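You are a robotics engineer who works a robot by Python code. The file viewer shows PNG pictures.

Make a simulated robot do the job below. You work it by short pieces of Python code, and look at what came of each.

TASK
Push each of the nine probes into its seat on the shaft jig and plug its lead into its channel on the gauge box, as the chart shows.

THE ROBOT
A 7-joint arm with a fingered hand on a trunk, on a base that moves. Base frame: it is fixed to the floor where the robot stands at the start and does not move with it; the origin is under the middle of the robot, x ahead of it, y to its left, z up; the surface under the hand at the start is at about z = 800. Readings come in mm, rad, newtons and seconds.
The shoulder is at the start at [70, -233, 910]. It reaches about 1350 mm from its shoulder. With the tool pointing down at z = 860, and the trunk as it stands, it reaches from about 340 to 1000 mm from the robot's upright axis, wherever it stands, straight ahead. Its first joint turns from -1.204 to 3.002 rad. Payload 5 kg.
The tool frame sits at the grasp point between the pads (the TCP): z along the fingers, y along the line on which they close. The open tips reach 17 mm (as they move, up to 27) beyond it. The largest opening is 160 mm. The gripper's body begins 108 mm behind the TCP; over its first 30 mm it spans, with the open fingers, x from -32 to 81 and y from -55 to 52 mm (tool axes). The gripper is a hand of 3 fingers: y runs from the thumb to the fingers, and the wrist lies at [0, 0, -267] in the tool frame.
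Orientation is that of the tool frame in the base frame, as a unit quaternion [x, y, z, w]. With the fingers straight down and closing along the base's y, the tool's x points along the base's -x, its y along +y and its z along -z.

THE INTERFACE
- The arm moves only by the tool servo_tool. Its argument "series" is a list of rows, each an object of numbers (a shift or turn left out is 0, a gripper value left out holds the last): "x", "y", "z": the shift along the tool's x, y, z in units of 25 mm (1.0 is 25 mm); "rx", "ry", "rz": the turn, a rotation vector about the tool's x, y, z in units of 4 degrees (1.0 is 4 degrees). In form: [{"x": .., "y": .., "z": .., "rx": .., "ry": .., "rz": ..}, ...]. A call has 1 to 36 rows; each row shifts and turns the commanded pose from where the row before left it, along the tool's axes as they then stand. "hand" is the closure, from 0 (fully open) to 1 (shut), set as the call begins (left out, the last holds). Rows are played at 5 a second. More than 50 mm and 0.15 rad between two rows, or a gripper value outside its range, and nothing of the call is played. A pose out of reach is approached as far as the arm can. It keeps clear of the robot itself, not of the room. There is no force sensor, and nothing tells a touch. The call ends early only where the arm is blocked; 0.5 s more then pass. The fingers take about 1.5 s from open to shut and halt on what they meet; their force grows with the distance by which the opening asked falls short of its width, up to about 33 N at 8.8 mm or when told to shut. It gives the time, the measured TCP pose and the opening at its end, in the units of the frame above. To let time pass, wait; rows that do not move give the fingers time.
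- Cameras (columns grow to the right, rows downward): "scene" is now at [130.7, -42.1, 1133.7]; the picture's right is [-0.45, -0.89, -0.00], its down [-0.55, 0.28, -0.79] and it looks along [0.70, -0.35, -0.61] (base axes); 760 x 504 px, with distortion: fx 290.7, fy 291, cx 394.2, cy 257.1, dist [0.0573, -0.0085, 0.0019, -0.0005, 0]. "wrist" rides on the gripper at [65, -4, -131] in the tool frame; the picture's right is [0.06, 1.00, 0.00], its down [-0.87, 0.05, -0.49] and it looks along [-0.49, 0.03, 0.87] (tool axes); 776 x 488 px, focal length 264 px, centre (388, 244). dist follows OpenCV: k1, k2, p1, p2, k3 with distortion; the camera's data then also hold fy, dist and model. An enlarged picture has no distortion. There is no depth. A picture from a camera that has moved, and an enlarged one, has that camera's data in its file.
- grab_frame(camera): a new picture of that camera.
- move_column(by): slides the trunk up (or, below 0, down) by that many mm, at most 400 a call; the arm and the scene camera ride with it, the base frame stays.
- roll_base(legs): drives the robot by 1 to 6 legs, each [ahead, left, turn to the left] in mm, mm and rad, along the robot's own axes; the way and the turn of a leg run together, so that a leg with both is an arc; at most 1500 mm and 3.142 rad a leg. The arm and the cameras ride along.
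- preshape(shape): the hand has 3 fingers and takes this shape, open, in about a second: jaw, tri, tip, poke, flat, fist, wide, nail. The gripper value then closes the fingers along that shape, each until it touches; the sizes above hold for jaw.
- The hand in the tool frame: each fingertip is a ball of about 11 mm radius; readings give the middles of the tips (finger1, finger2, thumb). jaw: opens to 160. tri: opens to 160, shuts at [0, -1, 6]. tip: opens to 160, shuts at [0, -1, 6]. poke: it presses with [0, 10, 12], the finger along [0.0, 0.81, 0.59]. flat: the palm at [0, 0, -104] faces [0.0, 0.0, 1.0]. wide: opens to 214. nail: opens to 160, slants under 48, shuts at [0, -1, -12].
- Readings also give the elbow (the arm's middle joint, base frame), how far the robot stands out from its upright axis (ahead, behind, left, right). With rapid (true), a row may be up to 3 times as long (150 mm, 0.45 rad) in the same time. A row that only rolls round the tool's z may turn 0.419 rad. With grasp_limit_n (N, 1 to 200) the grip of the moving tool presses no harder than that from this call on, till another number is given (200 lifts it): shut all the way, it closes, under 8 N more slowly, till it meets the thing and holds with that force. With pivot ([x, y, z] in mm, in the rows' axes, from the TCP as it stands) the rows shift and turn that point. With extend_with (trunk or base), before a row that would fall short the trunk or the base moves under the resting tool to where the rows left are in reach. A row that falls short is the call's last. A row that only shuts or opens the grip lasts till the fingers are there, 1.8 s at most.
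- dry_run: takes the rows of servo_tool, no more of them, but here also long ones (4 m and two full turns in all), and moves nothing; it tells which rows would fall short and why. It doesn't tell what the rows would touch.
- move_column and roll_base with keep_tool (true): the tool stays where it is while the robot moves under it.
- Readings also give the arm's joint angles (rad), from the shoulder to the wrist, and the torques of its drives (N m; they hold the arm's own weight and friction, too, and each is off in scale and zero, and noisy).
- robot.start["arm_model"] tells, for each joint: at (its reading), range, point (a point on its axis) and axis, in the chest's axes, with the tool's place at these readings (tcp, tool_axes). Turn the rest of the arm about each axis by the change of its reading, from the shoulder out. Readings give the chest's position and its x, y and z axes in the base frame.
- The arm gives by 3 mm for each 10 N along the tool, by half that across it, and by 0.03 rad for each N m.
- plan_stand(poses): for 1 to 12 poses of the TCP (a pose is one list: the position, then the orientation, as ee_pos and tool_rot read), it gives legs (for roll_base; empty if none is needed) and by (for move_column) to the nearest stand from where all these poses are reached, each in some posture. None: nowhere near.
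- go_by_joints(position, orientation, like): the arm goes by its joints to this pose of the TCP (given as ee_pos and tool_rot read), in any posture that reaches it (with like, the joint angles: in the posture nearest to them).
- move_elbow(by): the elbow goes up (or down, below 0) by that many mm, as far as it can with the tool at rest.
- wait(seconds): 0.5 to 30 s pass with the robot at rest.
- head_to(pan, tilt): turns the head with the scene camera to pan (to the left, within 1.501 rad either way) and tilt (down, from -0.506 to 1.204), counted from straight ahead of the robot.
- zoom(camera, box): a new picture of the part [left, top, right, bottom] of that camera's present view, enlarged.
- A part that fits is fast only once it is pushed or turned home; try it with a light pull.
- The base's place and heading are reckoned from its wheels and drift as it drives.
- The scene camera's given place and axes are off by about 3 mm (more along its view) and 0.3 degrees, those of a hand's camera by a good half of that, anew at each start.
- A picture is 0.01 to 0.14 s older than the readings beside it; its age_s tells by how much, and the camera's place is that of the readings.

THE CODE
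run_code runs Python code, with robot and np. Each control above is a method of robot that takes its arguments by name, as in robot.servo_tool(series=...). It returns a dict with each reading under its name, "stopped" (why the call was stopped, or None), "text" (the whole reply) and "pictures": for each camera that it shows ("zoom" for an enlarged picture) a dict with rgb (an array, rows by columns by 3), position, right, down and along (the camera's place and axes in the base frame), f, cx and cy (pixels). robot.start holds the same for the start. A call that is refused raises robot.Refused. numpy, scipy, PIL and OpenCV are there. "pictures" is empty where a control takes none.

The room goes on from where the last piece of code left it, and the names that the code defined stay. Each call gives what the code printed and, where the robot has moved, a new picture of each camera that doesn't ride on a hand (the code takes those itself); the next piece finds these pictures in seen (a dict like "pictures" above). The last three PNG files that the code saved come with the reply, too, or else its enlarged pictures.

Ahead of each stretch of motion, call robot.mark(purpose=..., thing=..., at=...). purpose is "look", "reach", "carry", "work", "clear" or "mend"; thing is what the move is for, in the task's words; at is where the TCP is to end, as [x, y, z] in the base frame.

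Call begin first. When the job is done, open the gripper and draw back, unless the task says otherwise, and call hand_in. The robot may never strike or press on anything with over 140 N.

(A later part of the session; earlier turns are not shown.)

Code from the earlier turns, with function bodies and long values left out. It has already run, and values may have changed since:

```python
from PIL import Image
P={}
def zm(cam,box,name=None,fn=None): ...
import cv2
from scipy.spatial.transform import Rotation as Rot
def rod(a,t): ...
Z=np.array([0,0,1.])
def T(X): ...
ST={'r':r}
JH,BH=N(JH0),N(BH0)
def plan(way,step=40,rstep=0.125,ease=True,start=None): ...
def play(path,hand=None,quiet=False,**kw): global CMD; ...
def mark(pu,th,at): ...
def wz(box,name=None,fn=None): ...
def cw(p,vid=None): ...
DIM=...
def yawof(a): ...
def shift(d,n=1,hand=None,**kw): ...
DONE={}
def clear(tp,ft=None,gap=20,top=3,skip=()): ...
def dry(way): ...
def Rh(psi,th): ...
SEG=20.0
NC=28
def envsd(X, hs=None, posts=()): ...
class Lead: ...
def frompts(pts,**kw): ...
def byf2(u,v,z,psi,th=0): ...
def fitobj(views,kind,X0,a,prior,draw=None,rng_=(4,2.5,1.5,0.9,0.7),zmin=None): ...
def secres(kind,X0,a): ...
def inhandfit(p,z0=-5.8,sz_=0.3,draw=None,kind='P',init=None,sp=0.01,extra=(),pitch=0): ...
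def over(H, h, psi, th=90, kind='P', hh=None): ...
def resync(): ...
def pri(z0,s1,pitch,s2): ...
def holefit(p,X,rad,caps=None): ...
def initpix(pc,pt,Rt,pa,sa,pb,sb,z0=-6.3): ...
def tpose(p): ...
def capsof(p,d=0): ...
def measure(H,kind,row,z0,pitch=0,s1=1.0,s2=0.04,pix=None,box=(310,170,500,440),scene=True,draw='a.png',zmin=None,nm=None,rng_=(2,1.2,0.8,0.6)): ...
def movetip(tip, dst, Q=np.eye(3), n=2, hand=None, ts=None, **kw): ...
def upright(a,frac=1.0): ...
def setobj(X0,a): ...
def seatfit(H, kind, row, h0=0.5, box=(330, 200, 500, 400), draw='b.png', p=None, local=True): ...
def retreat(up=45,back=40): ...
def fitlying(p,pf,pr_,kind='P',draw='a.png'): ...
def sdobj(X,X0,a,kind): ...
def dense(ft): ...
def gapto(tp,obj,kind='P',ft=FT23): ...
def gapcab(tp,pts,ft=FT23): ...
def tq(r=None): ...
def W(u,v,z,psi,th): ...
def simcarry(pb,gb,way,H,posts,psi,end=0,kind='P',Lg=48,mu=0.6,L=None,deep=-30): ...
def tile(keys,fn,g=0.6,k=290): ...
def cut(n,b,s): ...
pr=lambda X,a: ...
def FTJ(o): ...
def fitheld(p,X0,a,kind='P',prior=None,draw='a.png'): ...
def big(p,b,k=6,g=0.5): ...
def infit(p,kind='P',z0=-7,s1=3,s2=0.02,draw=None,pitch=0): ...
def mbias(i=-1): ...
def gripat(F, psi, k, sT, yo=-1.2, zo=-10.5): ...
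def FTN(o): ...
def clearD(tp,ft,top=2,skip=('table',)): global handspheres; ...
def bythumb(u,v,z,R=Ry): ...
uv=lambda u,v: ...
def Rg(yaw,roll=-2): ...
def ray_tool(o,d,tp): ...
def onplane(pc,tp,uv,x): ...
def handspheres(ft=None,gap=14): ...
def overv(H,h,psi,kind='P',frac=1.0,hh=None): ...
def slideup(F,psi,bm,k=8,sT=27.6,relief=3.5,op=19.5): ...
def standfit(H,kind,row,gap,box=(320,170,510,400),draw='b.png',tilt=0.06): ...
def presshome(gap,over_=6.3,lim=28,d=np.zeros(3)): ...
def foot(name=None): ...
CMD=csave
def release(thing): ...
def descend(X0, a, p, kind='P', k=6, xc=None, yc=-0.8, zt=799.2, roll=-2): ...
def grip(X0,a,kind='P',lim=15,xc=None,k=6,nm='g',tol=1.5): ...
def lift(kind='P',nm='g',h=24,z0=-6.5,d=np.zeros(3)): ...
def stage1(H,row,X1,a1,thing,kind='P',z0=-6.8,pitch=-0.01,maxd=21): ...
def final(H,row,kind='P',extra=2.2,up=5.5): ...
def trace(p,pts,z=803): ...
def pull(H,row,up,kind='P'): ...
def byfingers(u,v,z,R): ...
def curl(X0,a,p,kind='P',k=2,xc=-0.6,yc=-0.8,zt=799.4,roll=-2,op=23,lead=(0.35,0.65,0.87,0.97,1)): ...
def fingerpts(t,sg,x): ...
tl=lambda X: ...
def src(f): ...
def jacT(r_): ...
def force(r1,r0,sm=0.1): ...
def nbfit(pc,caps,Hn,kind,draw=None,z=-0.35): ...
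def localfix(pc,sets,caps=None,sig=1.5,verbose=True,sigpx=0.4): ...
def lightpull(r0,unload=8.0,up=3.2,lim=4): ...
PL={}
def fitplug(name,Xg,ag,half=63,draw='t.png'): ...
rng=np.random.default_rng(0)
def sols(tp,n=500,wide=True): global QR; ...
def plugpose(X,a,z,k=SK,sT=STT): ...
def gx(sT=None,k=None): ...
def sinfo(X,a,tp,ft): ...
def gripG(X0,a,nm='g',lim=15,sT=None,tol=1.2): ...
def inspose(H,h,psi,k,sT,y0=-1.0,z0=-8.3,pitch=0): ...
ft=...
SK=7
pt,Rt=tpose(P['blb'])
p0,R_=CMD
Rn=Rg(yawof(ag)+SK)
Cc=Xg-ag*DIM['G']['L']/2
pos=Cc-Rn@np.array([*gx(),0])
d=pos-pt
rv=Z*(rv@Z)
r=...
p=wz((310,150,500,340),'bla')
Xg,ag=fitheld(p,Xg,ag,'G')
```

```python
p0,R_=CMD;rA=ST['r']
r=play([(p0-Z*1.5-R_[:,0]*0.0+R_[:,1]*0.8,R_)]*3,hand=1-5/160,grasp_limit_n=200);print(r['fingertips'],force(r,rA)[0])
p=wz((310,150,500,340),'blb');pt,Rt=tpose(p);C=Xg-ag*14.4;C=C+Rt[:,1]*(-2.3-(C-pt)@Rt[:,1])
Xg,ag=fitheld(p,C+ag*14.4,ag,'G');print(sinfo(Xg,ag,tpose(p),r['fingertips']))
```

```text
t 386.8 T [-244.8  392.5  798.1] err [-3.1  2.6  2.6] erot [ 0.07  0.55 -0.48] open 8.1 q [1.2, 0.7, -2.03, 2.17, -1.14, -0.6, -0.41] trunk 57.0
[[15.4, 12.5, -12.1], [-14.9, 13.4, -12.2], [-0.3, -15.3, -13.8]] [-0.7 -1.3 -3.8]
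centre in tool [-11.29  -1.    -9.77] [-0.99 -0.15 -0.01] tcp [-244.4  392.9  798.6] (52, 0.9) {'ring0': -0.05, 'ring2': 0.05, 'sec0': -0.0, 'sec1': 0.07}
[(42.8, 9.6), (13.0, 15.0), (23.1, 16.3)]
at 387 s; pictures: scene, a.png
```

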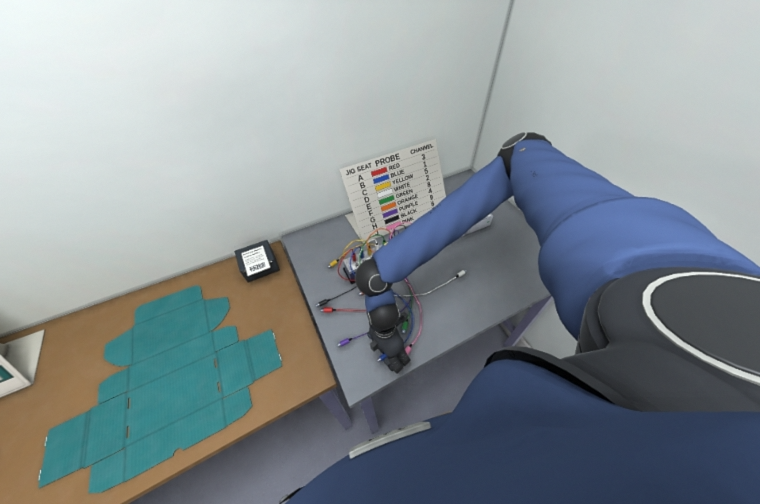

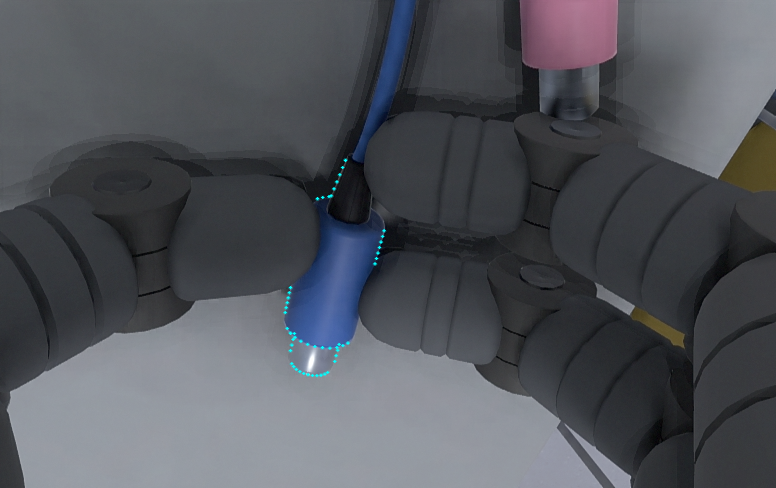

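```python
def liftG(nm,h=24,z0=-8.8,d=np.zeros(3),draw='b.png'):
    r=shift(Z*h+d,int(round(h/8)));print(r['fingertips']);p=wz((310,150,500,340),nm+'c');X,a=infit(p,'G',s1=0.7,z0=z0,s2=0.06,draw=draw);print(sinfo(X,a,tpose(p),r['fingertips']));return X,a
mark('carry','plug of the blue lead to channel 1',BH[0]+Z*45)
Xg,ag=liftG('bl')
```

```text
t 388.0 T [-245.8  392.9  822.9] err [-4.1  2.9  3.4] erot [ 0.07  0.55 -0.48] open 7.4 q [1.25, 0.7, -2.03, 2.22, -1.17, -0.57, -0.36] trunk 57.0
[[15.4, 14.0, -13.1], [-15.2, 14.8, -10.8], [-0.3, -15.3, -13.8]]
centre in tool [-11.91  -1.07  -8.54] [-0.99 -0.16  0.  ] (55, 0.95) {'ring0': -0.15, 'ring1': 0.26, 'ring2': 0.06, 'sec0': -0.11, 'sec1': 0.03} px [332.  271.4]
[(43.7, 11.5), (13.6, 16.3), (23.7, 16.7)]
at 388 s; pictures: scene, b.png
```

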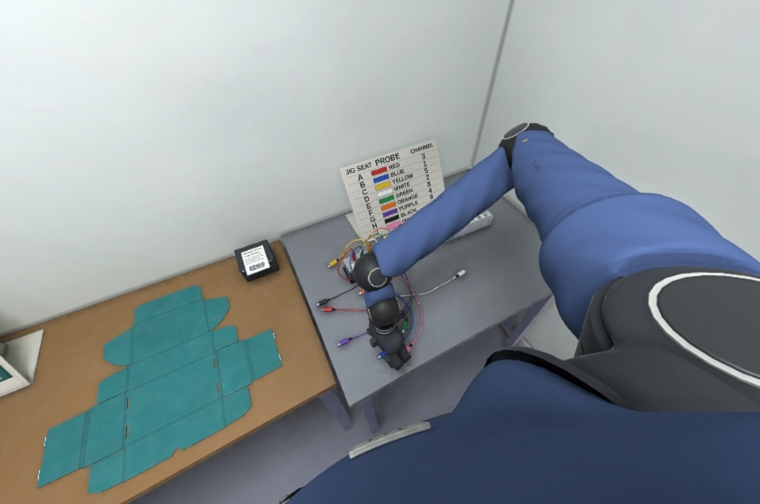

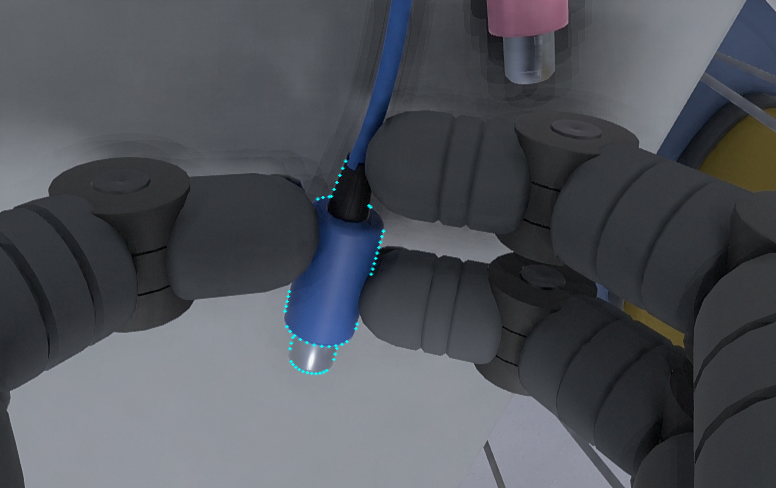

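```python
import time
for i in range(2):
    time.sleep(1.2);p=wz((310,150,500,340));X,a=infit(p,'G',s1=0.7,z0=-8.8,s2=0.06)
posts=[T(h) for h in JH]
blp=trace(P['all3'],[(368,427),(400,413),(425,383),(437,335),(430,295),(410,262),(385,240),(345,214),(300,197),(268,187)])
print(blp.round().tolist())
# the arch: guess from the probe's top down to the bench
arch=[(-170,722,927),(-178,716,950),(-205,700,950),(-228,682,905),(-222,668,845),(-190,655,806)]
pts=arch+[tuple(x) for x in blp[::-1][1:]]
Lb=frompts(pts,Lg=55);print(Lb.X[[0,1,-2,-1]].round())
```

```text
centre in tool [-11.91  -1.07  -8.54] [-0.99 -0.16  0.  ] (56, 0.96) {'ring0': -0.17, 'ring1': 0.3, 'ring2': 0.08, 'sec0': -0.1, 'sec1': 0.03} px [332.  271.4]
centre in tool [-11.91  -1.07  -8.53] [-0.99 -0.16  0.  ] (56, 0.96) {'ring0': -0.17, 'ring1': 0.27, 'ring2': 0.07, 'sec0': -0.1, 'sec1': 0.03} px [332.  271.4]
[[-228.0, 393.0, 803.0], [-196.0, 390.0, 803.0], [-161.0, 404.0, 803.0], [-125.0, 441.0, 803.0], [-109.0, 481.0, 803.0], [-108.0, 523.0, 803.0], [-118.0, 558.0, 803.0], [-139.0, 607.0, 803.0], [-171.0, 650.0, 803.0], [-196.0, 678.0, 803.0]]
len 602.0
[[-165.  726.  908.]
 [-170.  722.  927.]
 [-228.  393.  803.]
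 [-248.  396.  803.]]
at 388 s; pictures: 750_zoom.png, 751_zoom.png
```

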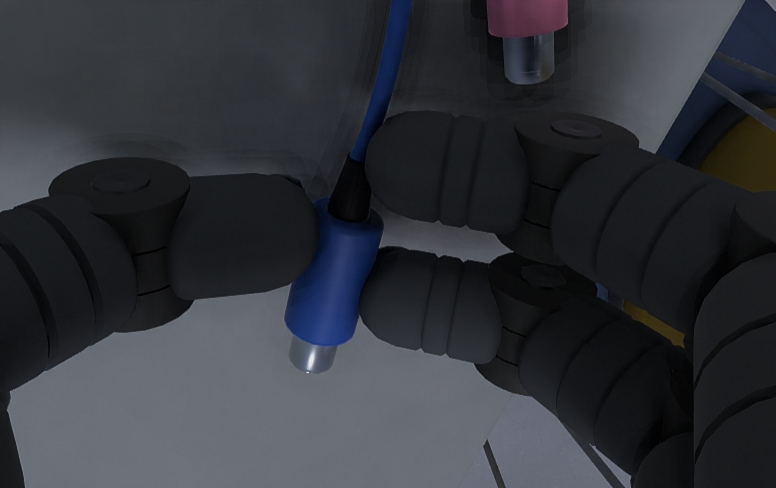

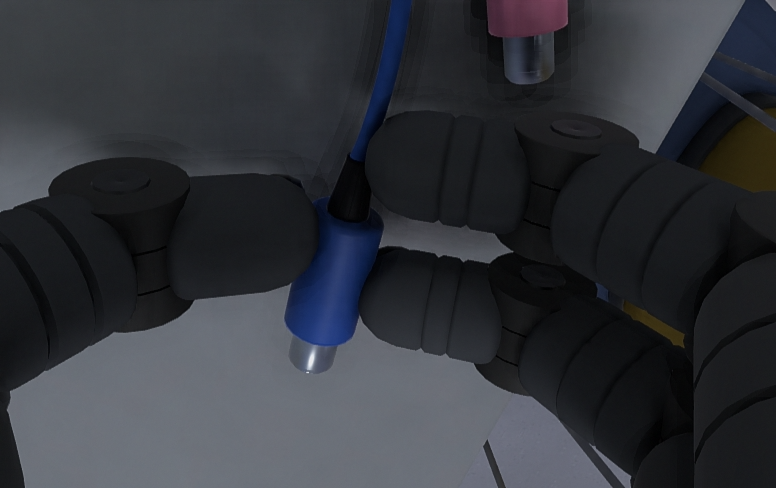

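```python
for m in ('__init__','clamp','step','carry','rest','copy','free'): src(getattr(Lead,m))
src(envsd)
import os,shutil;print(os.cpu_count(),shutil.which('gcc'),shutil.which('cc'))
try:
    import numba;print(numba.__version__)
except Exception as e: print(e)
```

```text
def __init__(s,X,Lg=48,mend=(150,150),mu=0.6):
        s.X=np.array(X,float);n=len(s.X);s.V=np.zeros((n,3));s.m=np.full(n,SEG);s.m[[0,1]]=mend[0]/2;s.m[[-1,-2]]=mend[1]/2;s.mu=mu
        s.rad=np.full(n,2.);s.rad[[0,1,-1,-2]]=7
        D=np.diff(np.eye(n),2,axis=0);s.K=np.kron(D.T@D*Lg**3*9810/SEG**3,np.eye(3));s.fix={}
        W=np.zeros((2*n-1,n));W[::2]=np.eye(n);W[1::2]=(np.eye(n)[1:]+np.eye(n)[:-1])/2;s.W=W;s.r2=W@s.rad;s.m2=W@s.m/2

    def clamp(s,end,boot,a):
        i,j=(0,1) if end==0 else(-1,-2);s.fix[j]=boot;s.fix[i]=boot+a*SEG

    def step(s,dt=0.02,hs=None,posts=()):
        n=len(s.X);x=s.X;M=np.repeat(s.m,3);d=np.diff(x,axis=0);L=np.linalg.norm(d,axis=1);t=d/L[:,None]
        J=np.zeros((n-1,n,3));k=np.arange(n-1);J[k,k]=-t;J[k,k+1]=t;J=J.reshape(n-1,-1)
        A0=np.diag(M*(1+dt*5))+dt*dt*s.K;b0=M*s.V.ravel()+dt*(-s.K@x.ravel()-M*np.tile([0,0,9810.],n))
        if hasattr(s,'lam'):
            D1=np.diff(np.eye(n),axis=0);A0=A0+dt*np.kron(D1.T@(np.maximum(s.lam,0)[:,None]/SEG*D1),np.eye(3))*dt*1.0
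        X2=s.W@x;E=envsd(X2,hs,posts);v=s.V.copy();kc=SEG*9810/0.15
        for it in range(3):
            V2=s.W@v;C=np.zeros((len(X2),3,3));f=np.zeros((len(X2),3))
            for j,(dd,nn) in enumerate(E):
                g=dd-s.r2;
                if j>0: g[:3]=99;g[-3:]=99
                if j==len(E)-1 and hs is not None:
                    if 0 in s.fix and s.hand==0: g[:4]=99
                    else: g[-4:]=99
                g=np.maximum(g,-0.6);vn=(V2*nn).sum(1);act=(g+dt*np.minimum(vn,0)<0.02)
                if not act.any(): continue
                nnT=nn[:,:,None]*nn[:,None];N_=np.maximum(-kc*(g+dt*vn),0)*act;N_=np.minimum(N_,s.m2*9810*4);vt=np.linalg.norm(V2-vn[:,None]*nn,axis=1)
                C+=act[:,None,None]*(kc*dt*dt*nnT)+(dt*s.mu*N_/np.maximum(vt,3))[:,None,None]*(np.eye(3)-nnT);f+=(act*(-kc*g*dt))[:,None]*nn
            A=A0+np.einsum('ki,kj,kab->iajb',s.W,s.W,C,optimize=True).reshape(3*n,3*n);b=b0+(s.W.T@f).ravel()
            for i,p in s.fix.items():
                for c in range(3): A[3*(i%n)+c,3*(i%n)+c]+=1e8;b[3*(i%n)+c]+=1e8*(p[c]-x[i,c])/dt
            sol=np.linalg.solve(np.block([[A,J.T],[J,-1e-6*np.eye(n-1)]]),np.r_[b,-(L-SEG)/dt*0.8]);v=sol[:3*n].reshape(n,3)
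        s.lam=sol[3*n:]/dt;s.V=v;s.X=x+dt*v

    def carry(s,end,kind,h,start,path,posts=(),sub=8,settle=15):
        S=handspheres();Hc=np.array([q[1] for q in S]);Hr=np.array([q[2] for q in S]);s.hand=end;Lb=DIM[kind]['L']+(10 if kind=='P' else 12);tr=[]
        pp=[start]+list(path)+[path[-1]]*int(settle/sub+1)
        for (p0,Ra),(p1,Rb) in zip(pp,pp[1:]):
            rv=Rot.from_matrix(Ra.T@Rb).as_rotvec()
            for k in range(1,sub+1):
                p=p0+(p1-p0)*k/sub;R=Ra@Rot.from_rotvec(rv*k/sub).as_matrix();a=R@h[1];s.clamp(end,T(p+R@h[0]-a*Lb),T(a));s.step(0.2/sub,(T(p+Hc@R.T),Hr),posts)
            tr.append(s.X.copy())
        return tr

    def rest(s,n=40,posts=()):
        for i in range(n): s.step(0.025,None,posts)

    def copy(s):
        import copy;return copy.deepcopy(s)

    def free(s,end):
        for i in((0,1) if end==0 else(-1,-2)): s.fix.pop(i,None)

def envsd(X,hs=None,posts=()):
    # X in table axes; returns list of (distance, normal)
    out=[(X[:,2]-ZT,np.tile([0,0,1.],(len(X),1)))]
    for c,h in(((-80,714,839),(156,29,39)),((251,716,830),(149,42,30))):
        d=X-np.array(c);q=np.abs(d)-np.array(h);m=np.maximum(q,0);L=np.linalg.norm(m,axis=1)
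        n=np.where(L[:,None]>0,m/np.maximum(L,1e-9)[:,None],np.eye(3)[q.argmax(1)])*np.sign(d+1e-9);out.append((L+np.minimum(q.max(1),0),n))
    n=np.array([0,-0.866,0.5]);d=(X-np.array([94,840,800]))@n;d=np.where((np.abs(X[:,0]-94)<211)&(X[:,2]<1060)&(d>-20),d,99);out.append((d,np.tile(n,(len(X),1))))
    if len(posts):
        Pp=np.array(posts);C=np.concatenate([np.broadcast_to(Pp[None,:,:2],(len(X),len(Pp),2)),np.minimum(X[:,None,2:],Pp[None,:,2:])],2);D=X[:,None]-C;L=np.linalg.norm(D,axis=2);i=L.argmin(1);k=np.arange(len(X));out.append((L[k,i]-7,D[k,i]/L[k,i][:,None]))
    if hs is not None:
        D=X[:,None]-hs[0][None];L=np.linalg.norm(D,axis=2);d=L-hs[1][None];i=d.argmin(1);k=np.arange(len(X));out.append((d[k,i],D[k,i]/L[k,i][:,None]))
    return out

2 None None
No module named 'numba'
at 388 s; pictures: none, as the robot has not moved
```

```python
def ptrans(m,t0,t1):
    return m-(t0+t1)*(m@t1)/(1+t0@t1)
def holo(X,m0,m1):
    d=np.diff(X,axis=0);t=d/np.linalg.norm(d,axis=1)[:,None];m=m0-t[0]*(m0@t[0])
    for i in range(len(t)-1): m=ptrans(m,t[i],t[i+1])
    return np.arctan2(np.cross(m,m1)@t[-1],m@m1)
def holograd(X):
    e=np.diff(X,axis=0);l=np.linalg.norm(e,axis=1);kb=2*np.cross(e[:-1],e[1:])/(l[:-1]*l[1:]+(e[:-1]*e[1:]).sum(1))[:,None]
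    g=np.zeros_like(X);a=kb/(2*l[:-1,None]);b=-kb/(2*l[1:,None]);g[:-2]+=a;g[2:]+=b;g[1:-1]-=a+b;return g
Xt=np.cumsum(rng.normal(size=(8,3))+[2,0,0],0);m0=np.cross(Xt[1]-Xt[0],Z);m1=np.cross(Xt[-1]-Xt[-2],Z);dX=np.zeros_like(Xt);dX[3:5]=rng.normal(size=(2,3))*1e-5
HS=np.sign((holo(Xt+dX,m0,m1)-holo(Xt,m0,m1))/(holograd(Xt)*dX).sum());print((holo(Xt+dX,m0,m1)-holo(Xt,m0,m1))/(holograd(Xt)*dX).sum())
def segcontact(A,Bq,same,rc=7.0,k=5e5):
    # forces on the nodes of A and B from the nearest points of their segments
    ma=(A[1:]+A[:-1])/2;mb=(Bq[1:]+Bq[:-1])/2;D=np.linalg.norm(ma[:,None]-mb[None],axis=2);I,J=np.where(D<SEG+rc)
    if same: m=J>I+2;I,J=I[m],J[m]
    Fa=np.zeros_like(A);Fb=np.zeros_like(Bq)
    if not len(I): return Fa,Fb
    p,q=A[I],Bq[J];d1=A[I+1]-p;d2=Bq[J+1]-q;r_=p-q;a=(d1*d1).sum(1);e=(d2*d2).sum(1);f=(d2*r_).sum(1);c=(d1*r_).sum(1);b=(d1*d2).sum(1)
    s=np.clip((b*f-c*e)/np.maximum(a*e-b*b,1e-6),0,1);t=np.clip((b*s+f)/e,0,1);s=np.clip((b*t-c)/a,0,1)
    w=(p+d1*s[:,None])-(q+d2*t[:,None]);L=np.linalg.norm(w,axis=1);F=w/np.maximum(L,1e-6)[:,None]*(k*np.maximum(rc-L,0))[:,None]*0.5
    np.add.at(Fa,I,F*(1-s)[:,None]);np.add.at(Fa,I+1,F*s[:,None]);np.add.at(Fb,J,-F*(1-t)[:,None]);np.add.at(Fb,J+1,-F*t[:,None]);return Fa,Fb
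def tstep(L,dt,hs,posts,Fx=None):
    F=np.zeros_like(L.X) if Fx is None else Fx.copy()
    if getattr(L,'m1',None) is not None:
        h=holo(L.X,L.m0,L.m1)-L.h0;L.th+=(h-L.th+np.pi)%(2*np.pi)-np.pi
        F-=L.GJ*L.th/(NC*SEG)*HS*holograd(L.X)
    a,b=segcontact(L.X,L.X,True);F+=a+b
    V0=L.V.copy();L.V=L.V+dt*F/L.m[:,None];L.step(dt,hs,posts)
def tinit(L,R,h,Lg=55,gj=0.8):
    L.m0=np.array([1.,0,0]);L.m1=T(R[:,1]);t=L.X[-1]-L.X[-2];t/=np.linalg.norm(t);L.m1=L.m1-t*(L.m1@t);L.h0=holo(L.X,L.m0,L.m1);L.th=0.;L.GJ=gj*Lg**3*9810
def tcarry(L,h,start,path,posts,sub=14,hold=2):
    S=handspheres();Hc=np.array([q[1] for q in S]);Hr=np.array([q[2] for q in S]);L.hand=1;tr=[]
    pp=[start]+list(path)+[path[-1]]*hold
    for (p0,Ra),(p1,Rb) in zip(pp,pp[1:]):
        rv=Rot.from_matrix(Ra.T@Rb).as_rotvec()
        for k in range(1,sub+1):
            p=p0+(p1-p0)*k/sub;R=Ra@Rot.from_rotvec(rv*k/sub).as_matrix();a=R@h[1];L.clamp(1,T(p+R@h[0]-a*41),T(a))
            if getattr(L,'m1',None) is not None: L.m1=T(R[:,1]-a*(R[:,1]@a))
            hs=(T(p+Hc@R.T),Hr);tstep(L,0.2/sub,hs,posts)
        dd=(np.linalg.norm(L.X[:-4,None]-hs[0][None],axis=2)-Hr[None]).min()
        tr.append((L.X.copy(),hs[0].copy(),getattr(L,'th',0),dd,L.lam[-3]/9810/SEG))
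    return tr
def plottr(trs,fn,sc=0.9,every=4,u0=-330,u1=420,v0=330,v1=860):
    ims=[]
    for tr in trs:
        Wd=int((u1-u0)*sc);Ht=int((v1-v0)*sc);im=np.full((Ht+int(300*sc),Wd,3),255,np.uint8)
        tp=lambda u,v:(int((u-u0)*sc),int((v1-v)*sc));sd=lambda u,z:(int((u-u0)*sc),Ht+int((1090-z)*sc))
        cv2.rectangle(im,tp(-236,743),tp(76,685),(120,120,120),1);cv2.rectangle(im,tp(102,758),tp(400,674),(120,120,120),1);cv2.rectangle(im,sd(-236,878),sd(76,800),(120,120,120),1);cv2.rectangle(im,sd(102,860),sd(400,800),(120,120,120),1)
        for hh in np.r_[T(JH),T(BH)]: cv2.circle(im,tp(*hh[:2]),3,(0,0,0),1)
        idx=list(range(0,len(tr)-1,every))+[len(tr)-1]
        for j,i in enumerate(idx):
            X=tr[i][0];c=tuple(int(x) for x in cv2.applyColorMap(np.array([[int(255*j/(len(idx)-1))]],np.uint8),cv2.COLORMAP_JET)[0,0][::-1])
            for a,b in zip(X,X[1:]): cv2.line(im,tp(*a[:2]),tp(*b[:2]),c,2 if i==idx[-1] else 1,cv2.LINE_AA);cv2.line(im,sd(a[0],a[2]),sd(b[0],b[2]),c,2 if i==idx[-1] else 1,cv2.LINE_AA)
            cv2.circle(im,tp(*X[-1,:2]),3,c,-1)
        for q in tr[-1][1][:27]: cv2.circle(im,tp(*q[:2]),int(11*sc),(90,90,90),1)
        ims.append(im)
    while len(ims)%2: ims.append(np.full_like(ims[0],255))
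    Image.fromarray(np.vstack([np.hstack(ims[i:i+2]) for i in range(0,len(ims),2)])).save(fn)
arch=[(-170,722,927),(-175,718,946),(-200,700,940),(-218,680,895),(-208,662,835),(-175,645,805)]
Lb=frompts(arch+[tuple(x) for x in blp[::-1][2:]],Lg=55);Lb.m[[0,1]]=20;Lb.clamp(0,T(JH[1])+Z*47,-Z)
t0=time.time();tr=tcarry(Lb,ST['h'],tuple(CMD),[tuple(CMD)],posts,hold=4);tinit(Lb,CMD[1],ST['h']);print(time.time()-t0)
H=BH[0].copy();PSI=-52
fin=[overv(H,40,PSI,'G'),overv(H,8,PSI,'G')]
ways={'a':[W(-215,420,900,175,0),W(-130,490,980,115,0),W(-20,560,1010,45,5),W(80,640,1000,-15,30),W(122,700,960,-46,75)]+fin,
'b':[W(-200,420,900,185,0),W(-60,500,960,150,0),W(70,560,970,90,0),W(150,620,980,10,15),W(140,690,960,-44,70)]+fin}
trs=[]
for k,w_ in ways.items():
    L=Lb.copy();path=plan(w_,rstep=0.14);tr=tcarry(L,ST['h'],tuple(CMD),path,posts);trs.append(tr);print(k,len(path),'twist',np.degrees(tr[-1][2]).round(),'hand gap',[round(t[3]) for t in tr[::2]],'ten',round(max(t[4] for t in tr),1),time.time()-t0)
plottr(trs,'a.png')
```

```text
-0.9999947930781569
len 570.0
1.1767442226409912
a 39 twist -121.0 hand gap [51, 52, 52, 52, 52, 51, 51, 51, 51, 51, 52, 52, 52, 53, 51, 45, 39, 30, 5, 2, 2] ten 9.4 12.094976663589478
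b 40 twist -72.0 hand gap [50, 51, 50, 50, 50, 49, 48, 48, 48, 49, 50, 51, 52, 53, 52, 46, 41, 35, 17, 2, 2] ten 9.6 25.567473649978638
at 388 s; pictures: a.png
```

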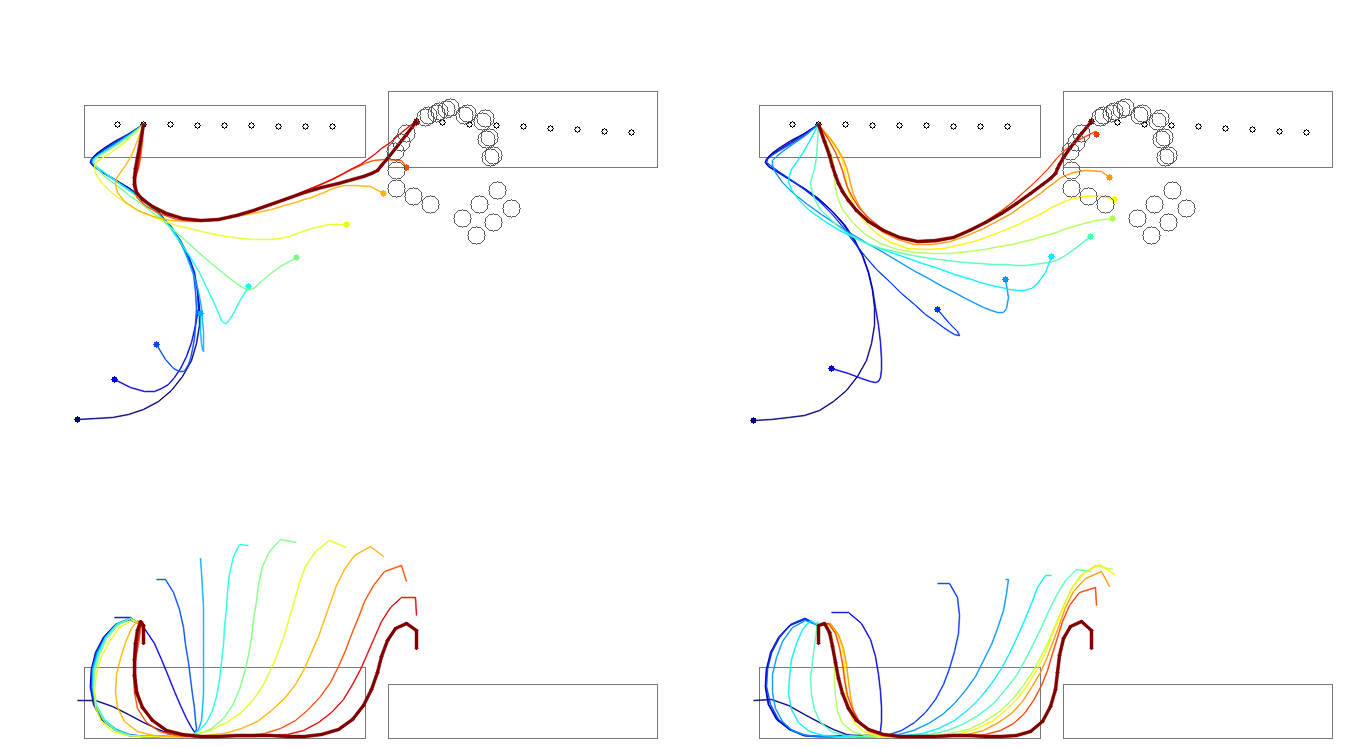

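```python
w_=[W(-215,425,900,165,0),W(-125,500,975,100,8),W(-15,575,1005,35,30),W(75,665,990,-22,60),W(118,716,955,-48,84)]+fin
path=plan(w_,rstep=0.146);print(len(path),dry(path[1::2]+[path[-1]]))
print([clear(x,FTN(6),top=1)[0] for x in path[-16:]])
L=Lb.copy();tr=tcarry(L,ST['h'],tuple(CMD),path,posts);print('twist',np.degrees(tr[-1][2]).round(),'hand gap',[round(t[3]) for t in tr[::2]]);plottr([tr],'a.png')
```

```text
36 every row is in reach
fingertips at the last pose, as now bent (base frame): [[637.0, -382.0, 922.0], [640.0, -386.0, 892.0], [627.0, -356.0, 903.0]]
[(99.0, 'table', 'f2tip'), (99.0, 'table', 'f2tip'), (99.0, 'table', 'f2tip'), (92.3, 'J', 'f2k1'), (85.2, 'J', 'f2k1'), (81.1, 'J', 'f2k1'), (80.0, 'J', 'f2k1'), (80.9, 'J', 'f2d'), (79.5, 'J', 'f2tip'), (78.7, 'J', 'f2tip'), (77.4, 'J', 'thtip'), (72.5, 'J', 'thtip'), (66.3, 'J', 'thk1'), (55.5, 'jig', 'thk1'), (36.7, 'box', 'palm'), (20.9, 'box', 'f2tip')]
twist -137.0 hand gap [51, 52, 53, 53, 52, 51, 51, 51, 51, 51, 52, 51, 48, 46, 41, 33, 17, 3, 2]
at 388 s; pictures: scene, a.png
```

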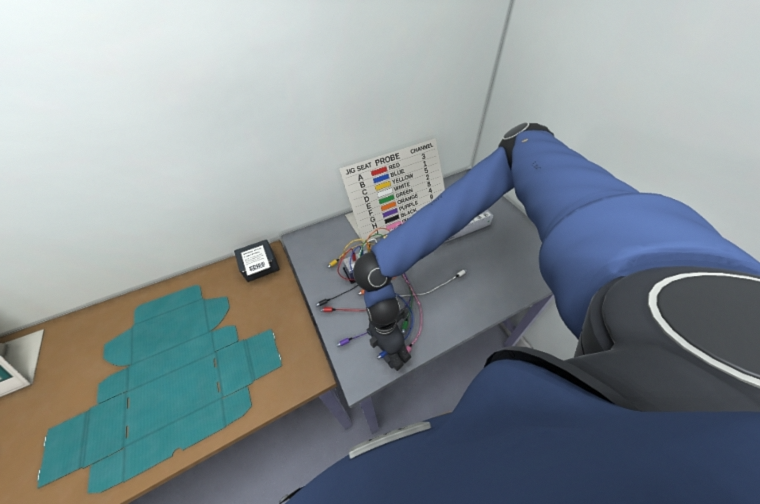

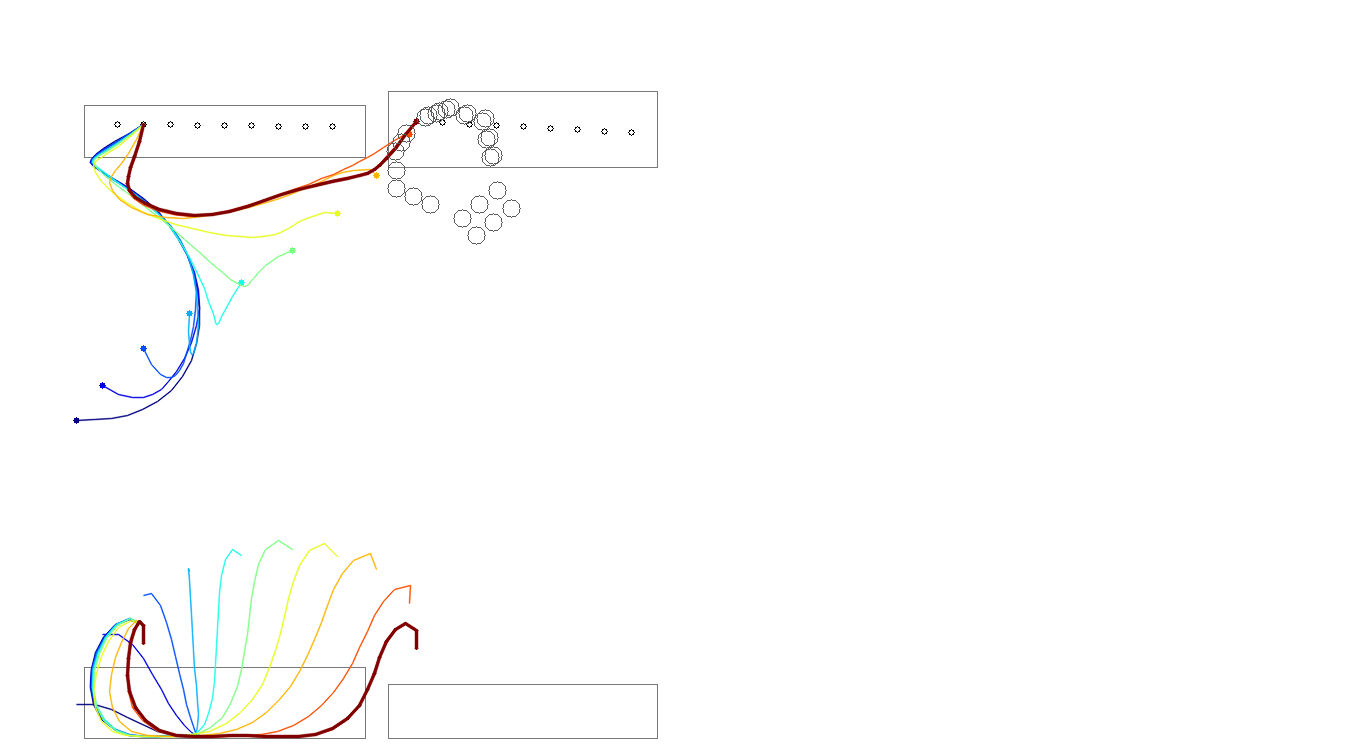

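```python
w_[-1]=overv(H,10,PSI,'G');path=plan(w_,rstep=0.146);print(len(path))
mark('carry','plug of the blue lead to channel 1',w_[-1][0])
r=play(path);rfree=r
row=BH[0:4]
pa=zm('scene',[320,200,500,330],'all4','c.png')
X1,a1=measure(H,'G',row,-8.5,pitch=0.0,s2=0.08,box=(310,170,520,420))
print(sinfo(X1,a1,ST['tp'],r['fingertips']))
```

```text
36
t 396.4 T [125.1 733.4 907.5] err [-1.2  2.   0.4] erot [-0.02  0.29 -0.14] open 7.0 q [0.53, 1.15, -1.46, 1.29, 0.84, 0.62, 2.82] trunk 57.0
holes 3 cam shift [-2.06  0.12  0.63] res px 0.08 rad [5.64 5.61 5.61]
holes 2 cam shift [-0.2   0.19 -0.01] res px 0.06 rad [5.34 5.46]
(54, 0.87) tool [-25.68  -3.19  -8.02] [-0.99 -0.15  0.  ] tip-hole [-2.76  1.5  11.  ] axis [ 0.    0.01 -1.  ] {'ring0': -0.06, 'ring1': 0.34, 'ring2': 0.01, 'sec0': -0.19, 'sec1': -0.03}
(86, 0.84) tool [-25.61  -3.18  -8.15] [-0.99 -0.15 -0.01] tip-hole [-2.63  1.32 11.07] axis [ 0.01 -0.   -1.  ] {'ring0': -0.02, 'ring1': 0.4, 'ring2': -0.04, 'sec0': -0.22, 'sec1': -0.03}
[(42.7, 11.0), (12.9, 16.5), (22.9, 16.4)]
at 397 s; pictures: scene, c.png, a.png
```

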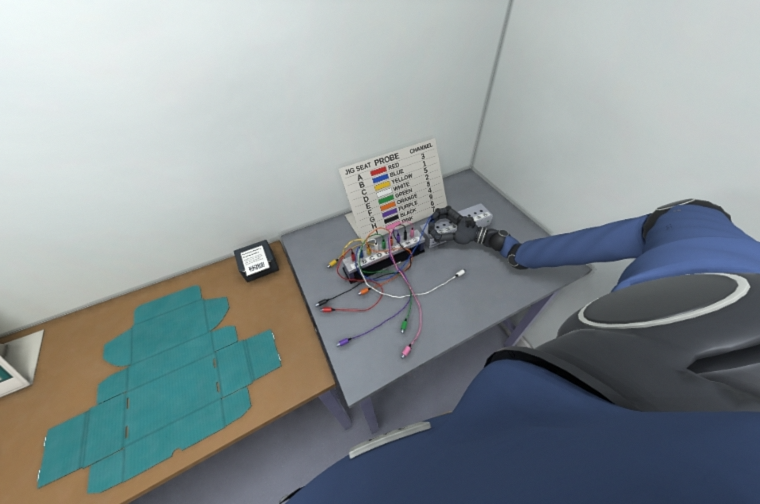

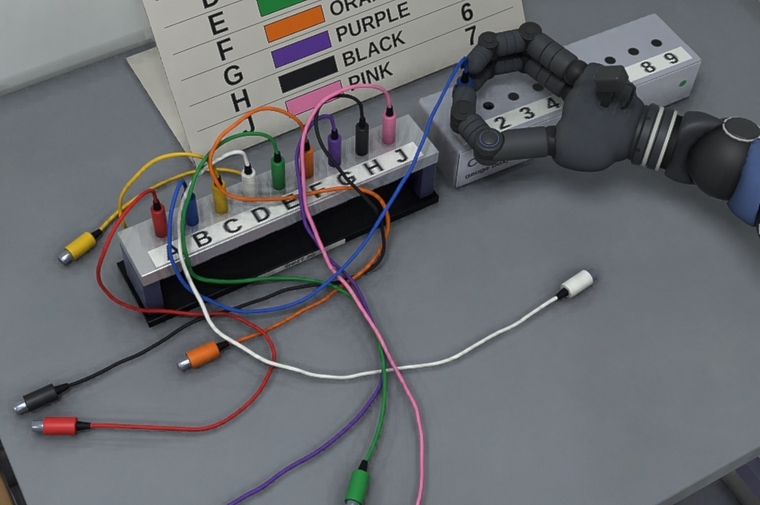

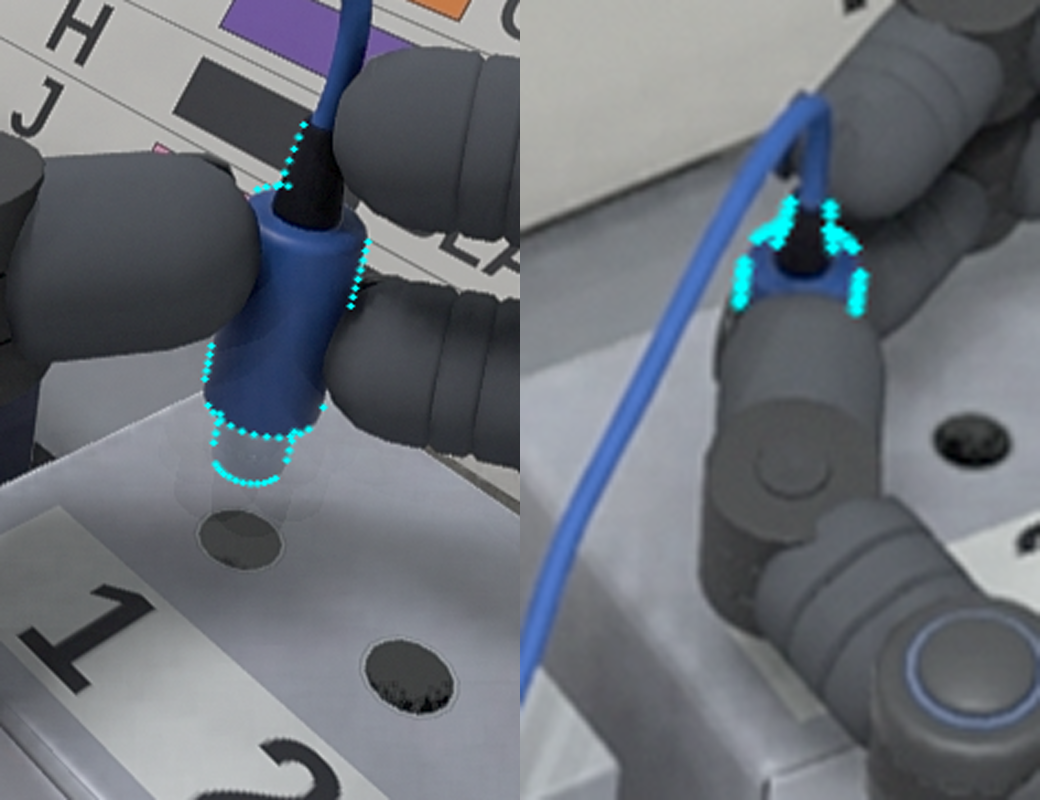

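```python
GT=DIM['G']['tip'];GBOX=(310,170,520,420)
def hoverG(H,row,X1,a1,h=2.2,z0=-8.1):
    tip=X1+a1*GT;r=movetip(tip,H+Z*h,upright(a1,0.7),n=2 if tip[2]-H[2]<14 else 3)
    X1,a1=measure(H,'G',row,z0,pitch=float(ST['h'][1][2]),s2=0.06,box=GBOX);print(sinfo(X1,a1,ST['tp'],r['fingertips']));return X1,a1,r
row=BH[1:4]
X1,a1,rfree=hoverG(H,row,X1,a1)
```

```text
t 402.1 T [130.5 731.2 898.2] err [ 1.3  1.2 -0.1] erot [-0.02  0.51 -0.03] open 6.9 q [0.52, 1.13, -1.48, 1.25, 0.88, 0.63, 2.85] trunk 57.0
holes 2 cam shift [-1.13  0.21  0.49] res px 0.07 rad [5.54 5.56]
holes 2 cam shift [-0.09  0.13  0.  ] res px 0.17 rad [5.43 5.39]
(54, 0.89) tool [-25.74  -3.11  -7.98] [-0.99 -0.15 -0.01] tip-hole [ 0.83 -0.51  1.36] axis [ 0. -0. -1.] {'ring0': -0.11, 'ring1': 0.43, 'ring2': 0.05, 'sec0': -0.1, 'sec1': -0.0}
(86, 0.74) tool [-25.6   -3.12  -8.15] [-0.99 -0.15 -0.01] tip-hole [ 0.88 -0.61  1.51] axis [-0.  0. -1.] {'ring0': -0.16, 'ring1': 0.48, 'ring2': 0.06, 'sec0': -0.1, 'sec1': -0.01}
[(42.6, 11.1), (12.9, 16.4), (22.9, 16.4)]
at 402 s; pictures: scene, a.png
```

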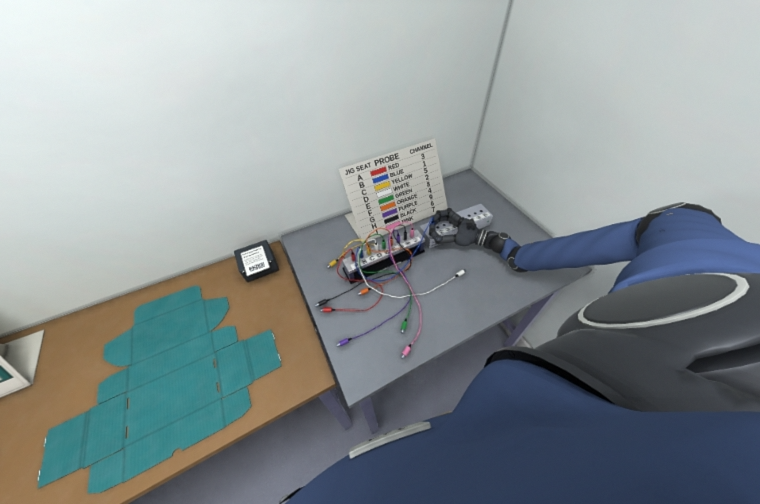

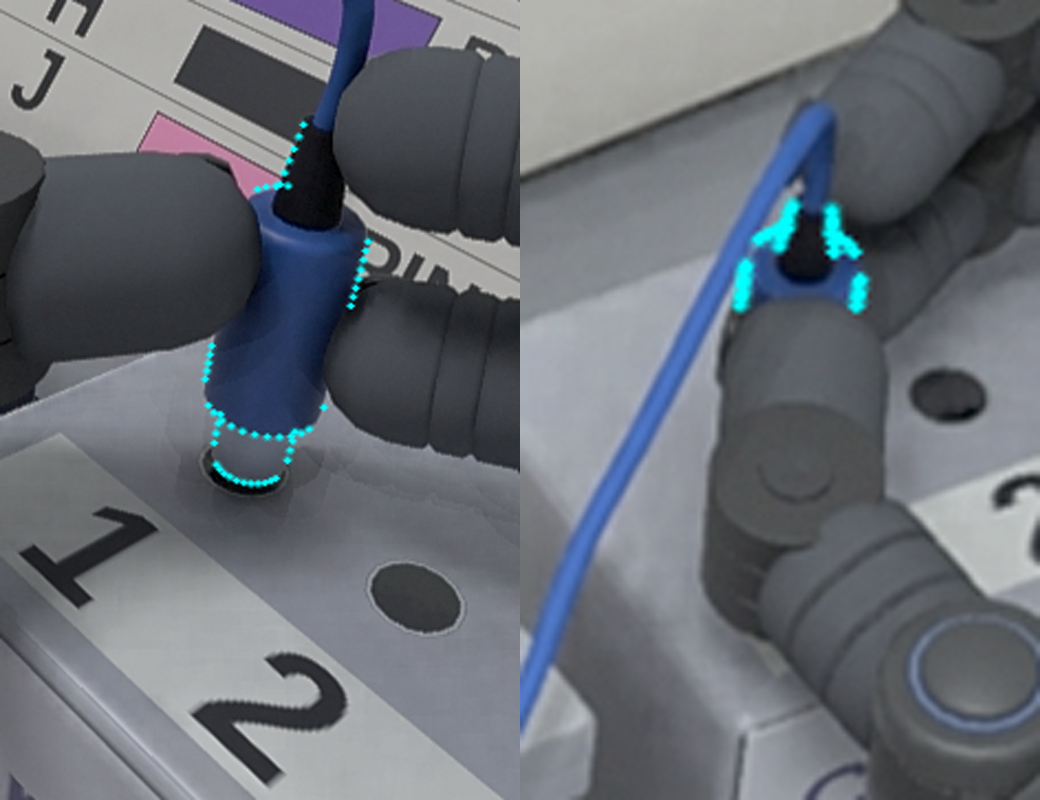

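```python
def seatG(H,row,h0,draw='b.png'):
    p=wz((325,190,515,380));return seatfit(H,'G',row,h0=h0,p=p,draw=draw)
def footG():
    p=wz((335,235,435,315));Image.fromarray(np.clip((p['rgb']/255.)**0.6*280,0,255).astype(np.uint8)).save('a.png')
tip=X1+a1*GT;d=H-tip;h0=-d[2];d[2]=0;p0,R_=CMD
mark('work','push plug of the blue lead into channel 1',ST['tp'][0]+d-Z*(h0+GT))
r=play([(p0+d-Z*z_,R_) for z_ in (0.3,h0+2.5,h0+6.5,h0+GT+0.5)]);print(force(r,rfree),r['fingertips'])
X1,a1=seatG(H,row,2.0);footG()
```

```text
t 403.8 T [127.2 732.2 888.5] err [-1.1  1.6  2.6] erot [ 0.25  0.38 -0.1 ] open 6.6 q [0.52, 1.11, -1.47, 1.22, 0.88, 0.64, 2.85] trunk 57.0
(array([ -0.1,   1.6, -10. ]), array([-0.01, -0.03,  0.02]), array([-1.4, -0.9,  0.7, -0.3,  0.2, -0. ,  0. ])) [[15.1, 13.2, -12.2], [-15.2, 14.8, -10.8], [-0.6, -15.4, -12.4]]
holes 2 cam shift [-1.39 -0.54  0.38] res px 0.1 rad [5.57 5.55]
gap [-0.05 -0.03  3.67] [ 0.  0. -1.] (33, 0.7) {'ring0': -0.06, 'sec0': -0.23}
at 404 s; pictures: scene, b.png, a.png
```

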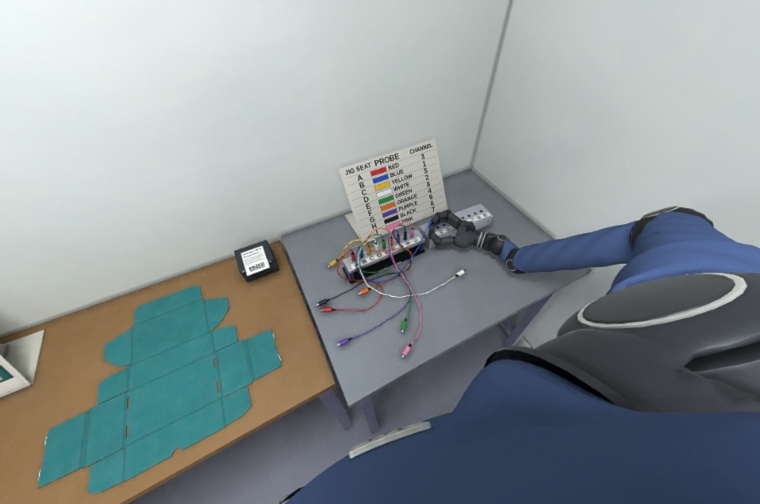

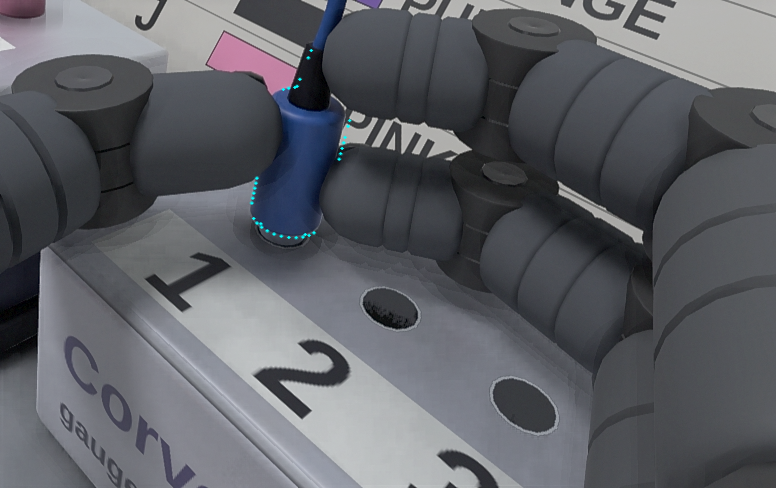

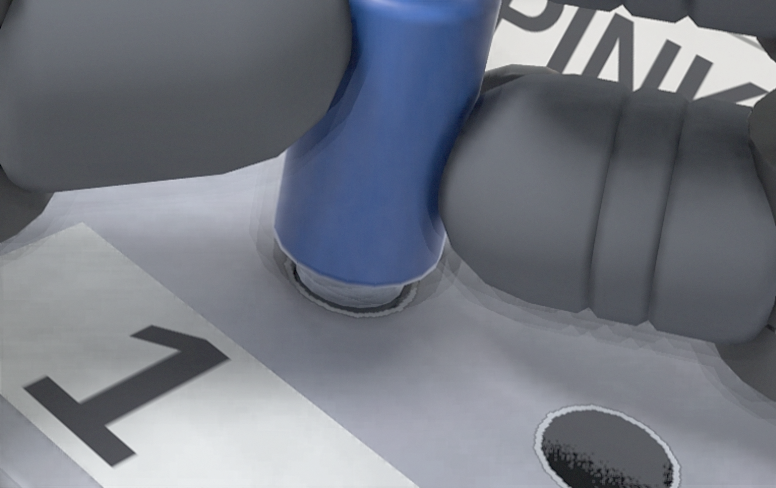

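```python
def heldG(H,row,X1,a1,draw=None):
    p=wz((325,170,515,380));pc,dw=localfix(cw(p),[(row,5.65)],capsof(p),sig=1.5);caps=capsof(p,dw);pt,Rt=tpose(p);pt=pt+dw
    pr=lambda X,a:np.r_[(X-a*(X[2]-H[2])/a[2]-H)[:2]/0.3,a[:2]/0.05]
    X1,a1,q=fitobj([(pc,caps)],'G',X1,a1,pr,draw,rng_=(2.5,1.5,0.9,0.6),zmin=H[2]-0.5);ST['tp']=(pt,Rt);ft=ST['r']['fingertips']
    print('gap',T(X1-H).round(2),'axis',T(a1).round(3),q,'tool',(Rt.T@(X1-pt)).round(1),(Rt.T@a1).round(3),sinfo(X1,a1,(pt,Rt),ft),clearD((pt,Rt),ft));return X1,a1
X1,a1=heldG(H,row,X1,a1,'b.png')
```

```text
holes 2 cam shift [-1.37 -0.59  0.41] res px 0.08 rad [5.55 5.53]
gap [-0.18 -0.04  3.95] axis [ 0.03  0.01 -1.  ] (36, 0.83) tool [-24.6  -2.3  -8. ] [-0.99 -0.12 -0.02] [(41.1, 11.8), (11.2, 16.1), (22.2, 16.5)] [(4.6, 'box', 'f2tip'), (20.7, 'jig', 'thk1')]
at 404 s; pictures: b.png
```

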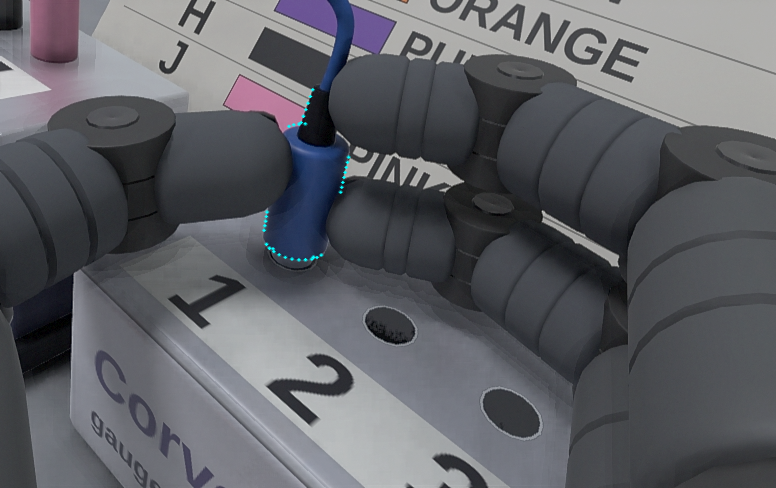

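```python
p0,R_=CMD
r=play([(p0,R_),(p0-Z*2.5,R_),(p0-Z*5,R_),(p0-Z*6.8,R_)],hand=1-1.6/160);print(force(r,rfree),r['fingertips'])
X1,a1=heldG(H,row,X1-Z*3.5,a1,'b.png');footG()
```

```text
t 405.0 T [127.2 731.7 884.1] err [-1.1  1.1  5. ] erot [ 0.09  0.67 -0.1 ] open 5.1 q [0.51, 1.1, -1.46, 1.21, 0.89, 0.65, 2.85] trunk 57.0
(array([  2.1,   2.4, -15.4]), array([ 0.05, -0.1 ,  0.03]), array([-1.5, -0.7,  0.5,  0.1,  0.2, -0.1,  0.1])) [[16.1, 11.8, -11.9], [-14.3, 12.6, -12.1], [-0.4, -14.9, -13.9]]
holes 2 cam shift [-1.05  0.54  1.49] res px 0.07 rad [5.41 5.44]
gap [-0.01  0.04 -0.44] axis [ 0.03  0.01 -1.  ] (30, 0.9) tool [-24.2  -2.4  -8.1] [-0.99 -0.12 -0.02] [(41.6, 10.4), (11.5, 14.3), (22.0, 16.4)] [(0.4, 'box', 'f2tip'), (21.7, 'jig', 'thk1')]
at 405 s; pictures: scene, b.png, a.png
```

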